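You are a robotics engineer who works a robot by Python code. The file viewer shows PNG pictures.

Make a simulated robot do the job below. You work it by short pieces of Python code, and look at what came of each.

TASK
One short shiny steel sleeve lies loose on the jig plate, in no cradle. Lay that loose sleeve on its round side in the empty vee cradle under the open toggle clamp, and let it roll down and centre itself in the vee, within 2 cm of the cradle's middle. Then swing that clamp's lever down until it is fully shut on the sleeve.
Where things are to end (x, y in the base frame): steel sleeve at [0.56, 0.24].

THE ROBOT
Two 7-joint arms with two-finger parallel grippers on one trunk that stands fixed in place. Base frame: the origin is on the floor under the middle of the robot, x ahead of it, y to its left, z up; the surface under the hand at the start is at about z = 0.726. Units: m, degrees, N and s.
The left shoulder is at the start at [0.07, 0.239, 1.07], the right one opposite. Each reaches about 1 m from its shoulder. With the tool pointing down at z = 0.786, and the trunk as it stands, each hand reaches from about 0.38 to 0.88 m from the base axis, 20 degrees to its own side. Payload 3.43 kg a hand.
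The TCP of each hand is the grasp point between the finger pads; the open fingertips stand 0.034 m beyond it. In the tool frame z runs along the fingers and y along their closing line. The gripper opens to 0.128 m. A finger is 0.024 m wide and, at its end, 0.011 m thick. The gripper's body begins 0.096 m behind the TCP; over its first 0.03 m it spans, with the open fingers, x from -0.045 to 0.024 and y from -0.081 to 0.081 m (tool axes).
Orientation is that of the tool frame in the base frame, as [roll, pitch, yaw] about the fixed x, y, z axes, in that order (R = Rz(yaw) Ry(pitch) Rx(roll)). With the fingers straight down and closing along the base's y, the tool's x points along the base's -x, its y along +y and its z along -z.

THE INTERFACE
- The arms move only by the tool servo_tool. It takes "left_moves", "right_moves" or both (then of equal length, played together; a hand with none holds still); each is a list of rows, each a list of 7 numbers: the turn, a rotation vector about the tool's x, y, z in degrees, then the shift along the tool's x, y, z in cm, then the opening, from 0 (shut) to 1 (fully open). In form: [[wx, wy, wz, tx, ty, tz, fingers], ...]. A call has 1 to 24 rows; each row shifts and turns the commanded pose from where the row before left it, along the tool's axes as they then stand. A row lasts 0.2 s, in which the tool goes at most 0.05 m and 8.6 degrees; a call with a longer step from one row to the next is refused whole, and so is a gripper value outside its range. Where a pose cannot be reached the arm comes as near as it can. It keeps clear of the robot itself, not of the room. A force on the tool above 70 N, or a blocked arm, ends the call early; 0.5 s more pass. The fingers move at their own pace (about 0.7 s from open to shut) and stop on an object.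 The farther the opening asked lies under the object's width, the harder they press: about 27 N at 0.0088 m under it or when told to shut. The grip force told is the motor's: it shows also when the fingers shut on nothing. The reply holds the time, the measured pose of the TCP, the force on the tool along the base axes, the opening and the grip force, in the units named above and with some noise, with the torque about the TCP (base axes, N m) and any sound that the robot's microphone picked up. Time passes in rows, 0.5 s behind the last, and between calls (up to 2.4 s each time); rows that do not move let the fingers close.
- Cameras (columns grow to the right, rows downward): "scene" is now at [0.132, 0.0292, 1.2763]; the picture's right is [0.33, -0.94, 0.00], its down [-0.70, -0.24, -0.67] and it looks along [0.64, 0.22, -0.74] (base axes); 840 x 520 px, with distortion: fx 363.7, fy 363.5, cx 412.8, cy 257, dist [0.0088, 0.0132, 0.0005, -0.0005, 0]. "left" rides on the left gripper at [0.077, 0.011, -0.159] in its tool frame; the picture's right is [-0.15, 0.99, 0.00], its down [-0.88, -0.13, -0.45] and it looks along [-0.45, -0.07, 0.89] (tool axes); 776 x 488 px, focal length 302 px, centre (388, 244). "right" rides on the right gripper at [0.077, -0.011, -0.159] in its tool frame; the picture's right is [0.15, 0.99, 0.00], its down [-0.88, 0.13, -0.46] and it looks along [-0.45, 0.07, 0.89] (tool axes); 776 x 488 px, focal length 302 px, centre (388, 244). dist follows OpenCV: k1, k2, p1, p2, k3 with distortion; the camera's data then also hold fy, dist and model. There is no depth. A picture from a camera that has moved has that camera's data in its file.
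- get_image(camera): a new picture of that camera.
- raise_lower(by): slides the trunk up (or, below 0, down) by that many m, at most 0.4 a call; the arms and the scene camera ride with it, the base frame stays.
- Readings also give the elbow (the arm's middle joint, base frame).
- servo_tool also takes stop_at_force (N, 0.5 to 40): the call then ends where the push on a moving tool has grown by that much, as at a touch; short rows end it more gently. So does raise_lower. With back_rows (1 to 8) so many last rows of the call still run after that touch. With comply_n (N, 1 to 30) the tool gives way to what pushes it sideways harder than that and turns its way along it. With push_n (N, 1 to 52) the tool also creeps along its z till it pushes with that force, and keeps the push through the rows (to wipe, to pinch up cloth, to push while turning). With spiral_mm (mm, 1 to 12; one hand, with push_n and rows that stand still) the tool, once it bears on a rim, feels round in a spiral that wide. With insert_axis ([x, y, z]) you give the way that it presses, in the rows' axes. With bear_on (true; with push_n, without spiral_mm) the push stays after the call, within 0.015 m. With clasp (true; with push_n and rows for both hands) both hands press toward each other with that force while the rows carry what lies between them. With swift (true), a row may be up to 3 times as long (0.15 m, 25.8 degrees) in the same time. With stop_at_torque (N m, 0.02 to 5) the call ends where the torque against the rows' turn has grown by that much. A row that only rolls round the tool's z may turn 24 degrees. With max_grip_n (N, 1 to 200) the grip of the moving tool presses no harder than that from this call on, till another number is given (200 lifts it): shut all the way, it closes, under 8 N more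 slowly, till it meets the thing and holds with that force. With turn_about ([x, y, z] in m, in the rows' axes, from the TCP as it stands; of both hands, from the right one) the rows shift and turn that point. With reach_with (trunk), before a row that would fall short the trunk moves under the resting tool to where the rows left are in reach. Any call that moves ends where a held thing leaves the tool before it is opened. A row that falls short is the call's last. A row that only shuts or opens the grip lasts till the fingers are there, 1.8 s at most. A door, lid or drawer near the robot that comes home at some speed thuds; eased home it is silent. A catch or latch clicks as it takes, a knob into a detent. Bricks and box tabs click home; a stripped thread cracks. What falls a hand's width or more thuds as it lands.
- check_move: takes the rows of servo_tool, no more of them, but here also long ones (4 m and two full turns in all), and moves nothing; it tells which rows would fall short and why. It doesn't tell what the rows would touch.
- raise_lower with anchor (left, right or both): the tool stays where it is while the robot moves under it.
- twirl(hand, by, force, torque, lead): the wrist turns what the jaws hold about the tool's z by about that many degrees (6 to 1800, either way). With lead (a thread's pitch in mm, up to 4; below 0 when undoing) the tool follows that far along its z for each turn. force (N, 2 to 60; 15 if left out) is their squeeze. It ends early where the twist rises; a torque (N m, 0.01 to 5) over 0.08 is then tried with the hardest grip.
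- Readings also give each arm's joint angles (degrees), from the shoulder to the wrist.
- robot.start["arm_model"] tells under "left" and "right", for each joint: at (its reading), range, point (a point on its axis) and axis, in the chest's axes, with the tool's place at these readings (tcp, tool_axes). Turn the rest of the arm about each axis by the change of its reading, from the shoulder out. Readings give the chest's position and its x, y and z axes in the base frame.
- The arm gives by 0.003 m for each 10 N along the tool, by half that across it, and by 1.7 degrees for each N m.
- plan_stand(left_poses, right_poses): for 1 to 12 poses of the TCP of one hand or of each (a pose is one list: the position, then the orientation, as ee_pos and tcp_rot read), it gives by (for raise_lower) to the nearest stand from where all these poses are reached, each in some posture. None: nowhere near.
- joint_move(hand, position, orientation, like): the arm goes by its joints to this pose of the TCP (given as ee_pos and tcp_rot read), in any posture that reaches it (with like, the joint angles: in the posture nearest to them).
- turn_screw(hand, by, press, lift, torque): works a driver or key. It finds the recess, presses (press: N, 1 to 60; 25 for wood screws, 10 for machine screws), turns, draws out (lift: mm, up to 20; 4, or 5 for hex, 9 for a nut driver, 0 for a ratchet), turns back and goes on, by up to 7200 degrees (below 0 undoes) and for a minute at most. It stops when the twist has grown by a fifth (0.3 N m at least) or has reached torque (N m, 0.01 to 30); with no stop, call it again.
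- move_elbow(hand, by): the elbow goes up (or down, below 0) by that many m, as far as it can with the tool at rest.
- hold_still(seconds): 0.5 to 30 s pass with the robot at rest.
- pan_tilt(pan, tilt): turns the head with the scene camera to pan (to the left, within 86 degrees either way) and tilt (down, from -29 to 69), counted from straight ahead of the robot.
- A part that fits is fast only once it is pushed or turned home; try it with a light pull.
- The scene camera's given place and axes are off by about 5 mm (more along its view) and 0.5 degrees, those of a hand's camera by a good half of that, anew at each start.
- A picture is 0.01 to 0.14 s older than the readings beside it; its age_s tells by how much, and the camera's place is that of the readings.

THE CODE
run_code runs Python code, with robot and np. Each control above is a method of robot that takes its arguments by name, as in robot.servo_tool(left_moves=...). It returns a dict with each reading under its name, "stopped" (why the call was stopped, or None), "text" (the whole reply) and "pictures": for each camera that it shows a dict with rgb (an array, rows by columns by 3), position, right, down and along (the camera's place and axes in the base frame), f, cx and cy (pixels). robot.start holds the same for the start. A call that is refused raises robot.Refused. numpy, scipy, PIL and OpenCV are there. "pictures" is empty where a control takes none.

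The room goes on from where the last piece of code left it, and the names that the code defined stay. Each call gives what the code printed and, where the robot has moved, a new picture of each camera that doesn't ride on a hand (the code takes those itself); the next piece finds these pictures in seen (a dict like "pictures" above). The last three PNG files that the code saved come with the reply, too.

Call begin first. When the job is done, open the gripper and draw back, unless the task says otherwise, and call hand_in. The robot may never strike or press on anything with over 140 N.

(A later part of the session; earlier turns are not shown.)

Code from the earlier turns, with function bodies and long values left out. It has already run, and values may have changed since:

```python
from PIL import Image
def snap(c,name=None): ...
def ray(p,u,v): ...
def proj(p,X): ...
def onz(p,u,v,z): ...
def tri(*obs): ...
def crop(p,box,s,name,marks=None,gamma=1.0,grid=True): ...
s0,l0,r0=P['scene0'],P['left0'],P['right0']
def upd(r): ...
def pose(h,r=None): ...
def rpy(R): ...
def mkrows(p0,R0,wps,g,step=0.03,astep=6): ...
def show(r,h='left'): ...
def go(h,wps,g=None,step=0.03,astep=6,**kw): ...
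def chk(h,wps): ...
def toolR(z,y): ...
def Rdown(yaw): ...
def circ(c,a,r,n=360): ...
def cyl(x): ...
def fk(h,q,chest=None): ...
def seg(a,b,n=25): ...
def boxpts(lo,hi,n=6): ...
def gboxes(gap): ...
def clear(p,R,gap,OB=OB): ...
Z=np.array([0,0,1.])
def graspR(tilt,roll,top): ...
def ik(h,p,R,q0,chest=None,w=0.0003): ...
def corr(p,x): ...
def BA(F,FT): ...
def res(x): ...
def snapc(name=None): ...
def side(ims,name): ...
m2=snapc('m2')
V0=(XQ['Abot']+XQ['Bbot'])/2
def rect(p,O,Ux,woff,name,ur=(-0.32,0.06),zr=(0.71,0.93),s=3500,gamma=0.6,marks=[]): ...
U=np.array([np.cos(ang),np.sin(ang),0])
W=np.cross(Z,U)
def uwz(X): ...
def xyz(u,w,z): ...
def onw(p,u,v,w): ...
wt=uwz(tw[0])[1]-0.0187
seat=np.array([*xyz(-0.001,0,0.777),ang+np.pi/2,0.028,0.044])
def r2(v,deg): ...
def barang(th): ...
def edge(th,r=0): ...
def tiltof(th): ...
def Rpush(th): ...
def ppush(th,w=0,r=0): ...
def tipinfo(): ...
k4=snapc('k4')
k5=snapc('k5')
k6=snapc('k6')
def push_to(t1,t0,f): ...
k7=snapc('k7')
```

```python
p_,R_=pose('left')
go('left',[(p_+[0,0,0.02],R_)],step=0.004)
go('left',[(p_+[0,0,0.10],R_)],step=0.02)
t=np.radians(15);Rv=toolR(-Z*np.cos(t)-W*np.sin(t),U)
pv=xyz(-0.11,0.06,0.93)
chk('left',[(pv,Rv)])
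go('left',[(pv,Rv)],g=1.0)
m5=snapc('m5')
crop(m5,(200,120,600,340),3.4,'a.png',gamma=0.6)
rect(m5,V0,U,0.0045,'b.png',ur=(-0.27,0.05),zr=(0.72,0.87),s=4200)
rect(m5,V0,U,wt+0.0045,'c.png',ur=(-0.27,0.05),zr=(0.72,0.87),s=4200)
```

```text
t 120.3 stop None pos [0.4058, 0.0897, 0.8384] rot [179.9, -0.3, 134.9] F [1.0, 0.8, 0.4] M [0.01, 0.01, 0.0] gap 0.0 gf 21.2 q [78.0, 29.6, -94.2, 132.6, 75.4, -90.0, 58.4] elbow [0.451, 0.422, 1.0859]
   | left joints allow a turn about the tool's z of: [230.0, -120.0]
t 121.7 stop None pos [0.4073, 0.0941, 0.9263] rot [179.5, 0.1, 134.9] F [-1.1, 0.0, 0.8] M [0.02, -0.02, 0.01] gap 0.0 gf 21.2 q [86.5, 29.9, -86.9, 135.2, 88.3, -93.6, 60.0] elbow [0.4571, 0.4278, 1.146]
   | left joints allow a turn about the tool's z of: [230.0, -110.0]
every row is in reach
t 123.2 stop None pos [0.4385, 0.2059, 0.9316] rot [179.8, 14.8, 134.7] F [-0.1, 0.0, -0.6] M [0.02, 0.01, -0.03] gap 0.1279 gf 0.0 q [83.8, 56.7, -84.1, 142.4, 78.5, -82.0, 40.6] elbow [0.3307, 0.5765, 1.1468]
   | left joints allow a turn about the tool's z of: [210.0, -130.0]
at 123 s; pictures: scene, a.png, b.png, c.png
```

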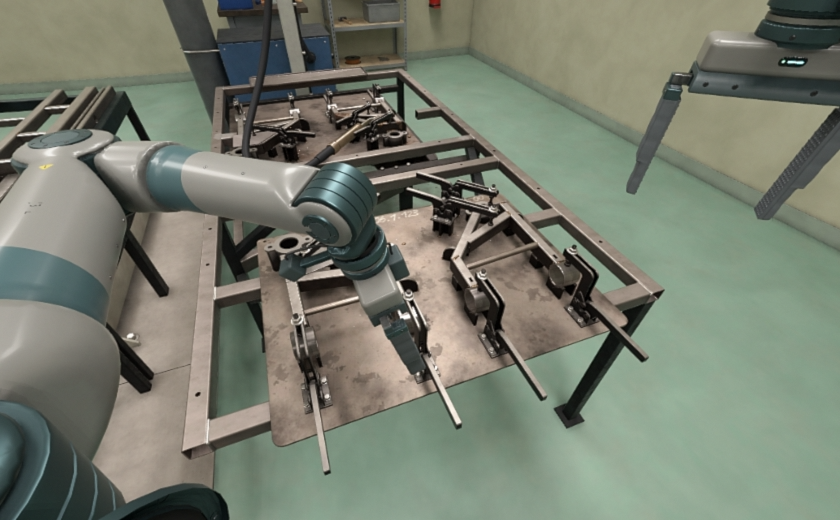

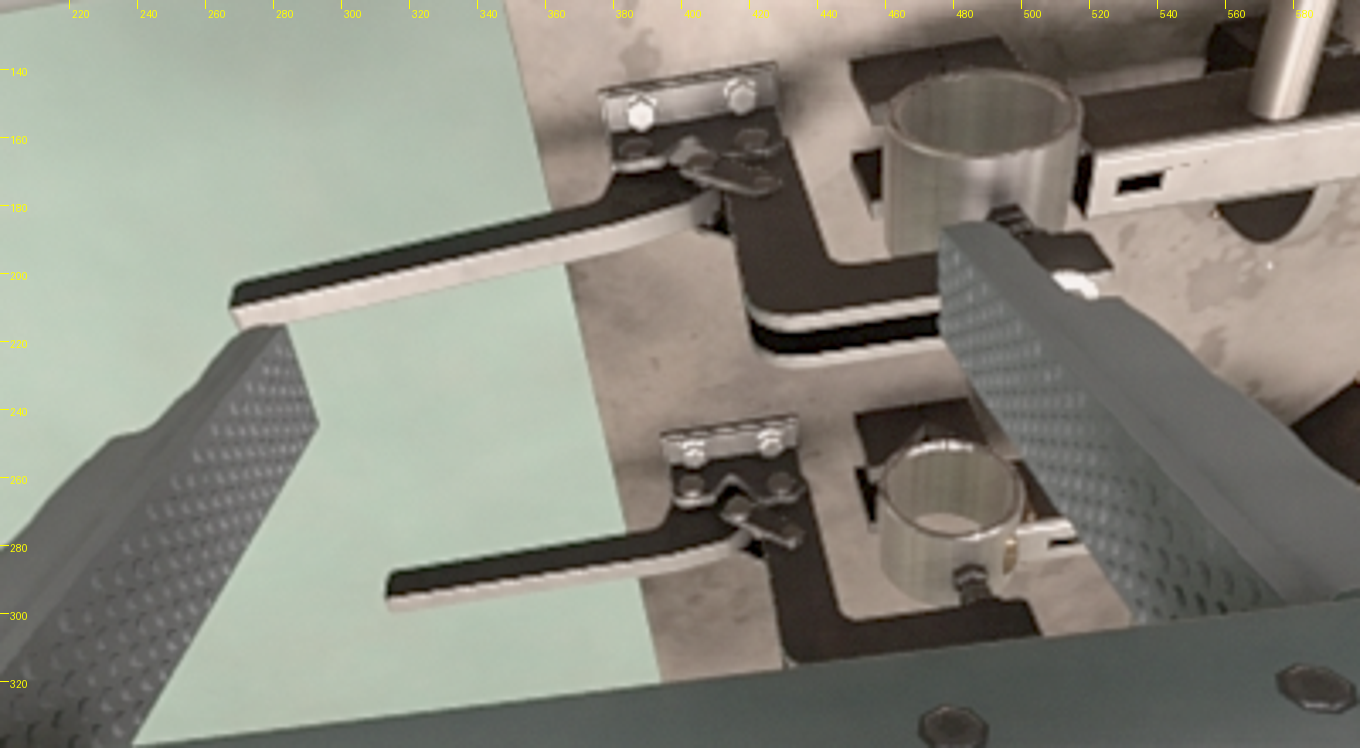

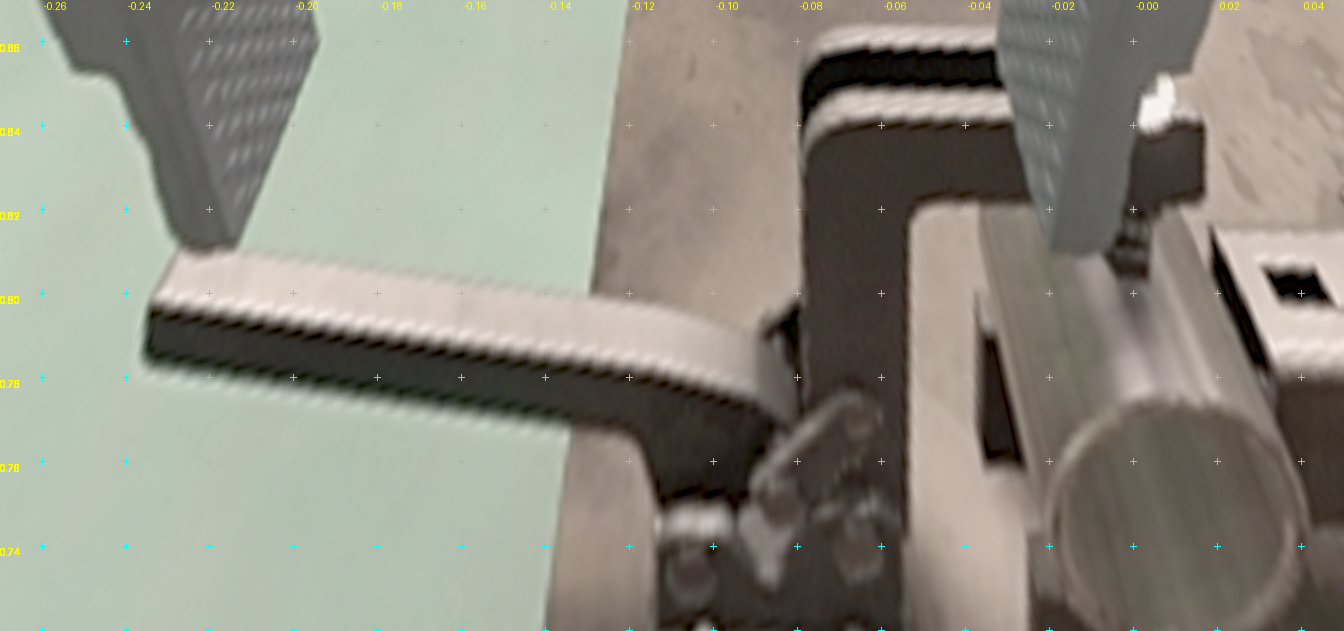

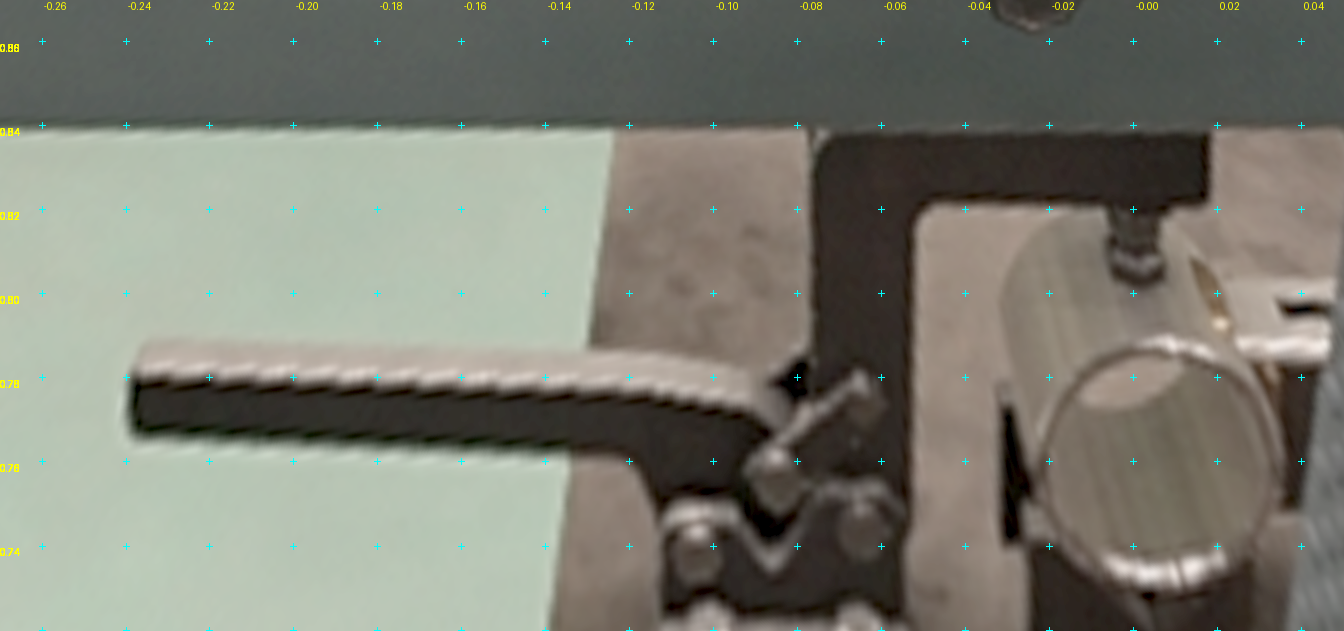

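```python
R0_=Rpush(64)
def pe(u,z,w=0): return xyz(u,w,z)-R0_.apply([0,-0.011,0.034])
go('left',[(pe(-0.225,0.89),R0_)],g=0.0)
go('left',[(pe(-0.225,0.81),R0_)],step=0.015);tipinfo()
go('left',[(pe(-0.225,0.801,-0.0005),R0_)],step=0.003,stop_at_force=6);tipinfo()
log=[]
for i in range(9):
    r=upd(robot.servo_tool(left_moves=[[0,0,0,0,-0.02,0.15,0.0]]*2))
    p_,R_=pose('left');e=uwz(p_+R_.apply([0,-0.011,0.034]));Fz=r['left_ft_force'][2]
    print(i,e,r['left_ft_force'],r['stopped'],[l for l in r['text'].split('\n') if not l.startswith(('left','right','t:','trunk','chest','head'))])
    log.append((e[2],Fz))
    if r['stopped'] or Fz>48 or (e[2]<0.7865 and Fz>20):break
```

```text
t 124.6 stop None pos [0.4043, 0.0908, 0.9235] rot [-179.9, 0.0, 134.9] F [-0.6, 0.0, 0.1] M [0.03, 0.0, 0.0] gap 0.0 gf 21.0 q [85.9, 29.7, -87.1, 135.2, 88.0, -93.1, 60.2] elbow [0.4562, 0.4259, 1.1432]
   | left joints allow a turn about the tool's z of: [230.0, -110.0]
t 126.3 stop None pos [0.4056, 0.0913, 0.8453] rot [-179.8, 0.0, 134.9] F [0.6, 0.3, 0.0] M [0.02, 0.02, 0.0] gap 0.0 gf 20.8 q [79.0, 30.1, -93.6, 133.4, 76.7, -89.9, 58.5] elbow [0.45, 0.426, 1.0866]
   | left joints allow a turn about the tool's z of: [230.0, -120.0]
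edge [-0.2249  0.0002  0.8113] r 0.1363 th 53.1
t 127.4 stop None pos [0.4059, 0.0903, 0.8352] rot [179.8, 0.1, 134.3] F [-0.3, 0.0, -0.4] M [0.04, 0.0, -0.01] gap 0.0 gf 21.2 q [78.1, 29.8, -94.5, 133.1, 74.9, -89.7, 58.1] elbow [0.449, 0.423, 1.0833]
   | left joints allow a turn about the tool's z of: [230.0, -120.0]
edge [-0.2252 -0.0007  0.8012] r 0.1322 th 57.1
0 [-0.226  -0.0003  0.7982] [0.0, -0.1, -0.6] None []
1 [-0.2256  0.      0.7961] [0.0, 0.8, 4.1] None []
2 [-0.2258 -0.0003  0.7957] [-0.2, 0.6, 9.4] None []
3 [-0.2275 -0.0006  0.7938] [-0.3, 0.3, 15.6] None []
4 [-0.2276 -0.0006  0.7931] [0.0, 1.7, 17.9] None []
5 [-0.2286 -0.0007  0.7851] [-1.0, -1.4, 6.6] None ['heard: click']
6 [-0.2286 -0.0007  0.7851] [-2.4, -0.7, 12.4] None []
7 [-0.2287 -0.0007  0.7851] [-3.9, 2.9, 20.2] None []
at 133 s; pictures: scene
```

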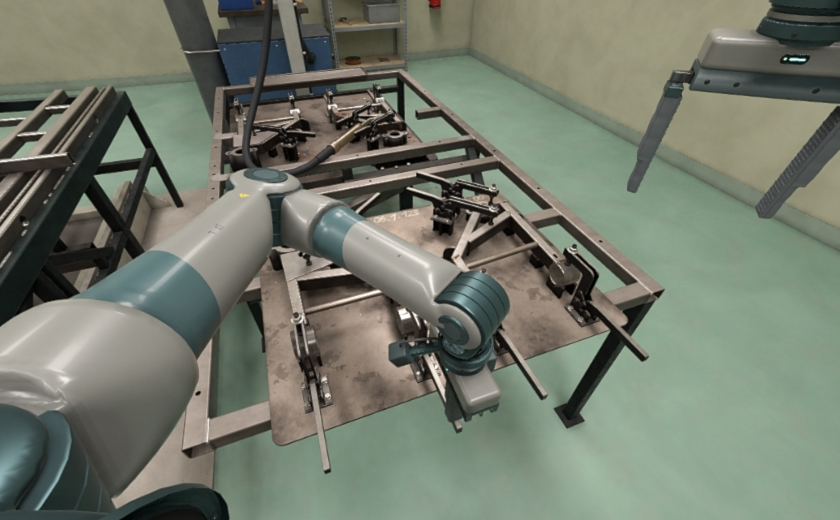

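```python
p_,R_=pose('left')
go('left',[(p_+[0,0,0.025],R_)],step=0.004)
go('left',[(p_+[0,0,0.11],R_)],step=0.02)
pv=xyz(-0.085,0.075,0.935)
go('left',[(pv,Rv)],g=1.0)
r=upd(robot.hold_still(seconds=3))
m6=snapc('m6')
crop(m6,(180,120,580,340),3.4,'a.png',gamma=0.6,marks=np.vstack(cyl(seat))[::15])
i1=rect(m6,V0,U,0.0045,'b.png',ur=(-0.27,0.05),zr=(0.73,0.86),s=4200)
i2=rect(m6,V0,U,wt+0.0045,'b.png',ur=(-0.27,0.05),zr=(0.73,0.86),s=4200)
o=Image.new('RGB',(i1.width,i1.height*2));o.paste(i1,(0,0));o.paste(i2,(0,i1.height));o.save('b.png')
```

```text
t 135.1 stop None pos [0.4052, 0.0894, 0.8368] rot [179.8, 0.2, 134.4] F [0.5, 0.3, 0.0] M [0.01, 0.01, 0.01] gap 0.0 gf 20.5 q [78.0, 29.8, -94.1, 133.3, 75.0, -90.0, 58.3] elbow [0.4492, 0.4224, 1.0863]
   | left joints allow a turn about the tool's z of: [240.0, -120.0]
t 136.6 stop None pos [0.4023, 0.0862, 0.9282] rot [179.7, 0.2, 134.4] F [-0.3, 0.2, -0.7] M [0.01, -0.01, -0.02] gap 0.0 gf 20.8 q [86.6, 28.9, -86.4, 135.4, 88.7, -93.6, 60.8] elbow [0.4606, 0.4173, 1.1481]
   | left joints allow a turn about the tool's z of: [230.0, -110.0]
t 138.4 stop None pos [0.4447, 0.2371, 0.9345] rot [-179.7, 14.7, 135.1] F [-0.2, -0.6, -0.9] M [0.01, 0.01, -0.03] gap 0.1281 gf 0.0 q [83.5, 62.0, -82.9, 140.5, 81.0, -80.7, 33.5] elbow [0.2994, 0.603, 1.1463]
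   | left joints allow a turn about the tool's z of: [200.0, -140.0]
at 141 s; pictures: scene, a.png, b.png
```

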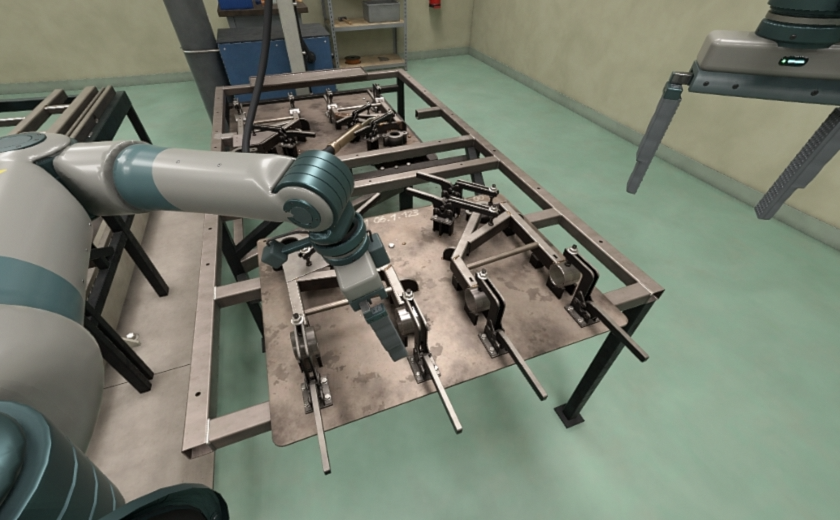

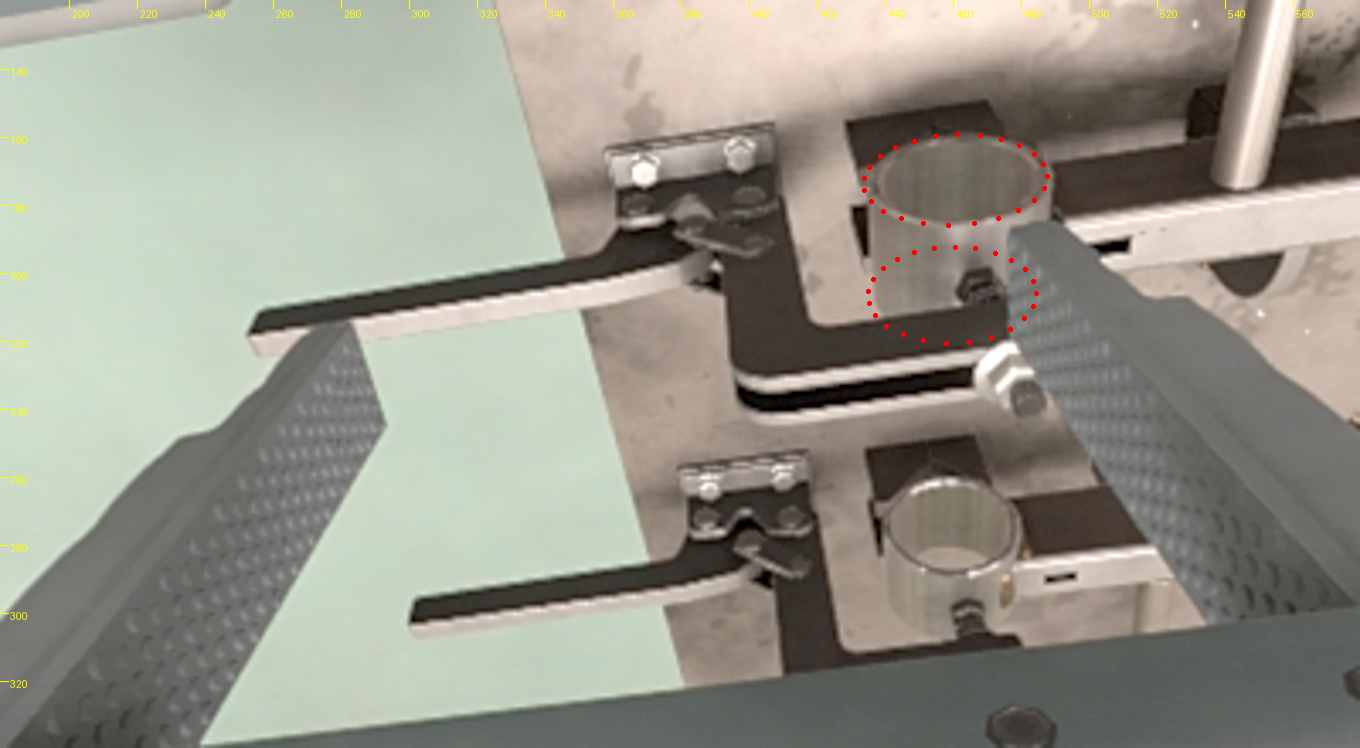

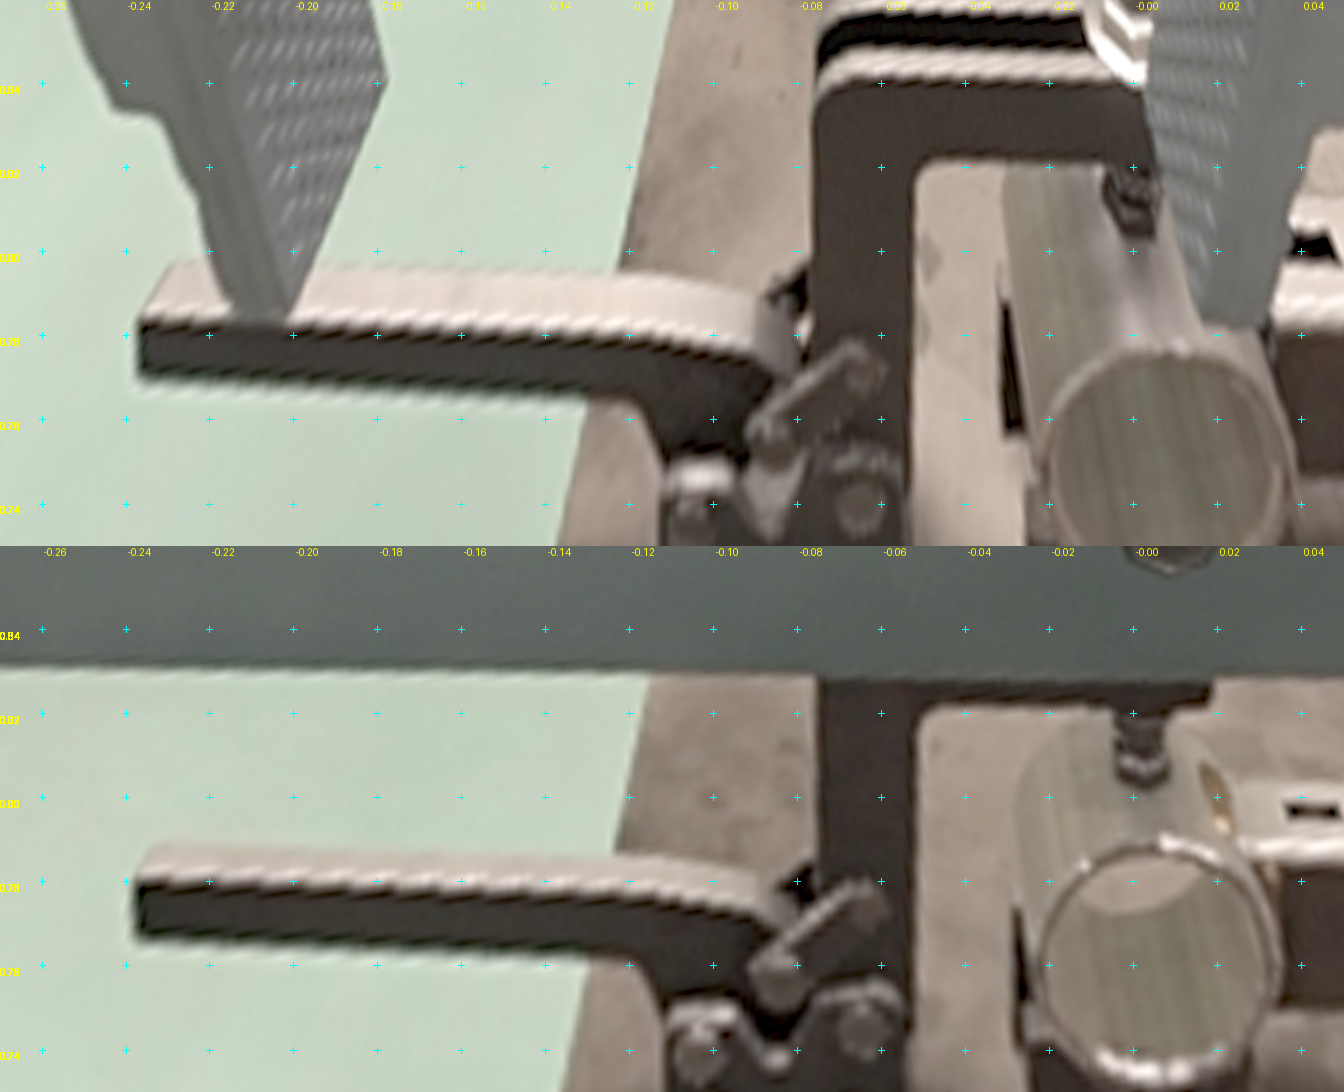

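```python
p_,R_=pose('left')
go('left',[(p_+[0.02,0.03,0.08],R_),([0.48,0.48,1.10],Rdown(330))],g=1.0)
r=upd(robot.raise_lower(by=-0.09));show(r)
r=upd(robot.pan_tilt(pan=19.2,tilt=47.4))
sf=snap('scene')
side([crop(p,(190,80,660,420),1.6,'a.png',grid=False) for p in(s0,sf)],'a.png')
```

```text
t 144.9 stop None pos [0.4821, 0.4778, 1.1] rot [179.8, 0.4, 149.5] F [0.0, 0.0, 0.6] M [0.03, 0.0, 0.0] gap 0.1281 gf 0.1 q [100.0, 74.2, -74.9, 109.9, 101.3, -111.7, 7.7] elbow [0.2118, 0.6429, 1.207]
   | left joints allow a turn about the tool's z of: [180.0, -160.0]
t 146.7 stop None pos [0.4825, 0.4778, 1.0092] rot [179.8, 0.4, 149.5] F [0.2, 0.3, 0.8] M [-0.01, -0.02, -0.01] gap 0.1281 gf 0.0 q [101.6, 74.2, -76.3, 109.6, 101.6, -111.6, 7.6] elbow [0.2149, 0.6416, 1.114]
at 148 s; pictures: scene, a.png
```

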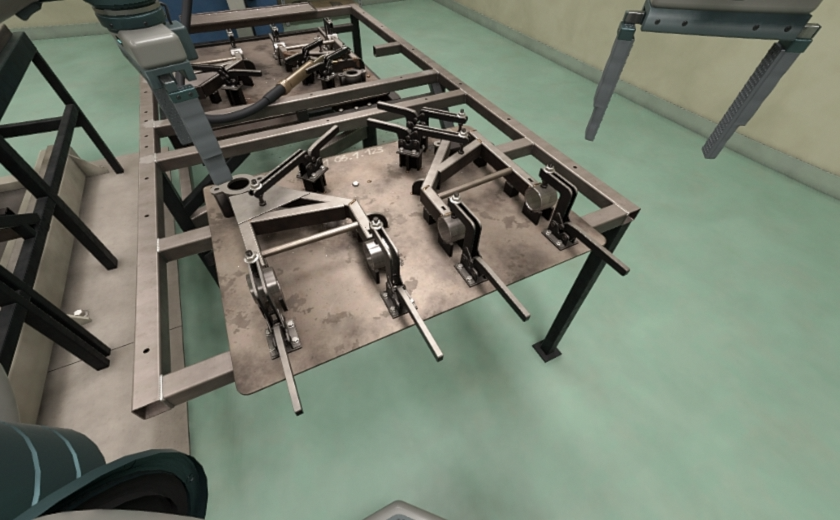

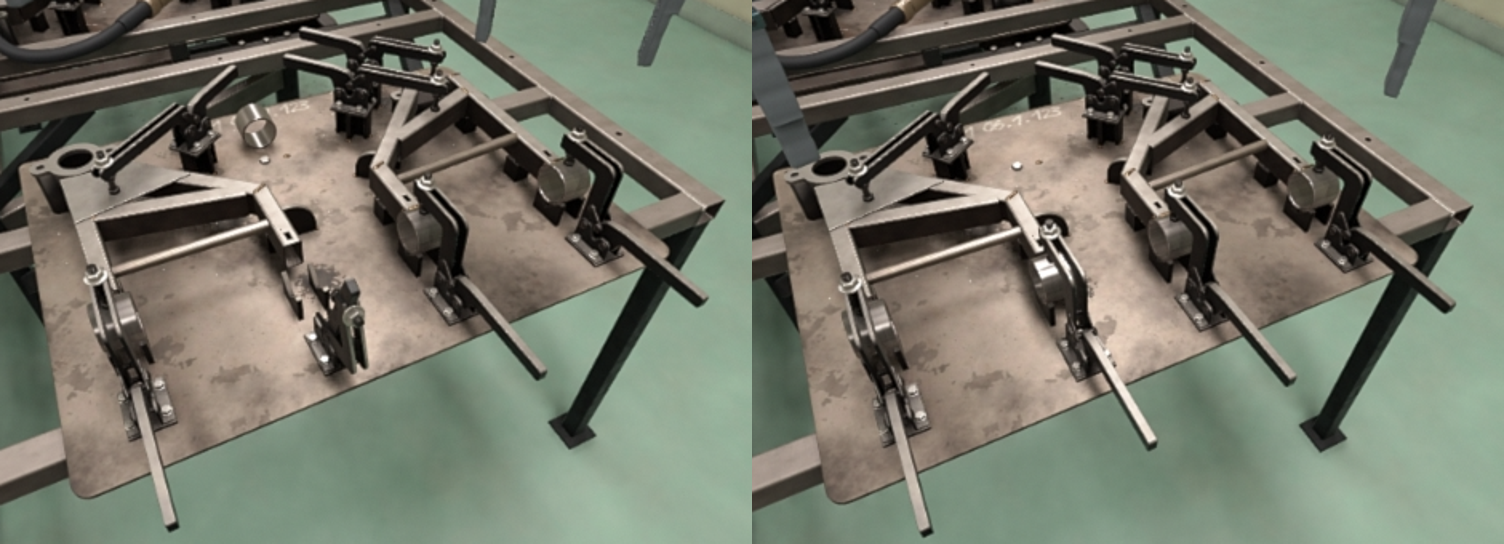

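Request:
hand_in()

```text
Handed in.
```

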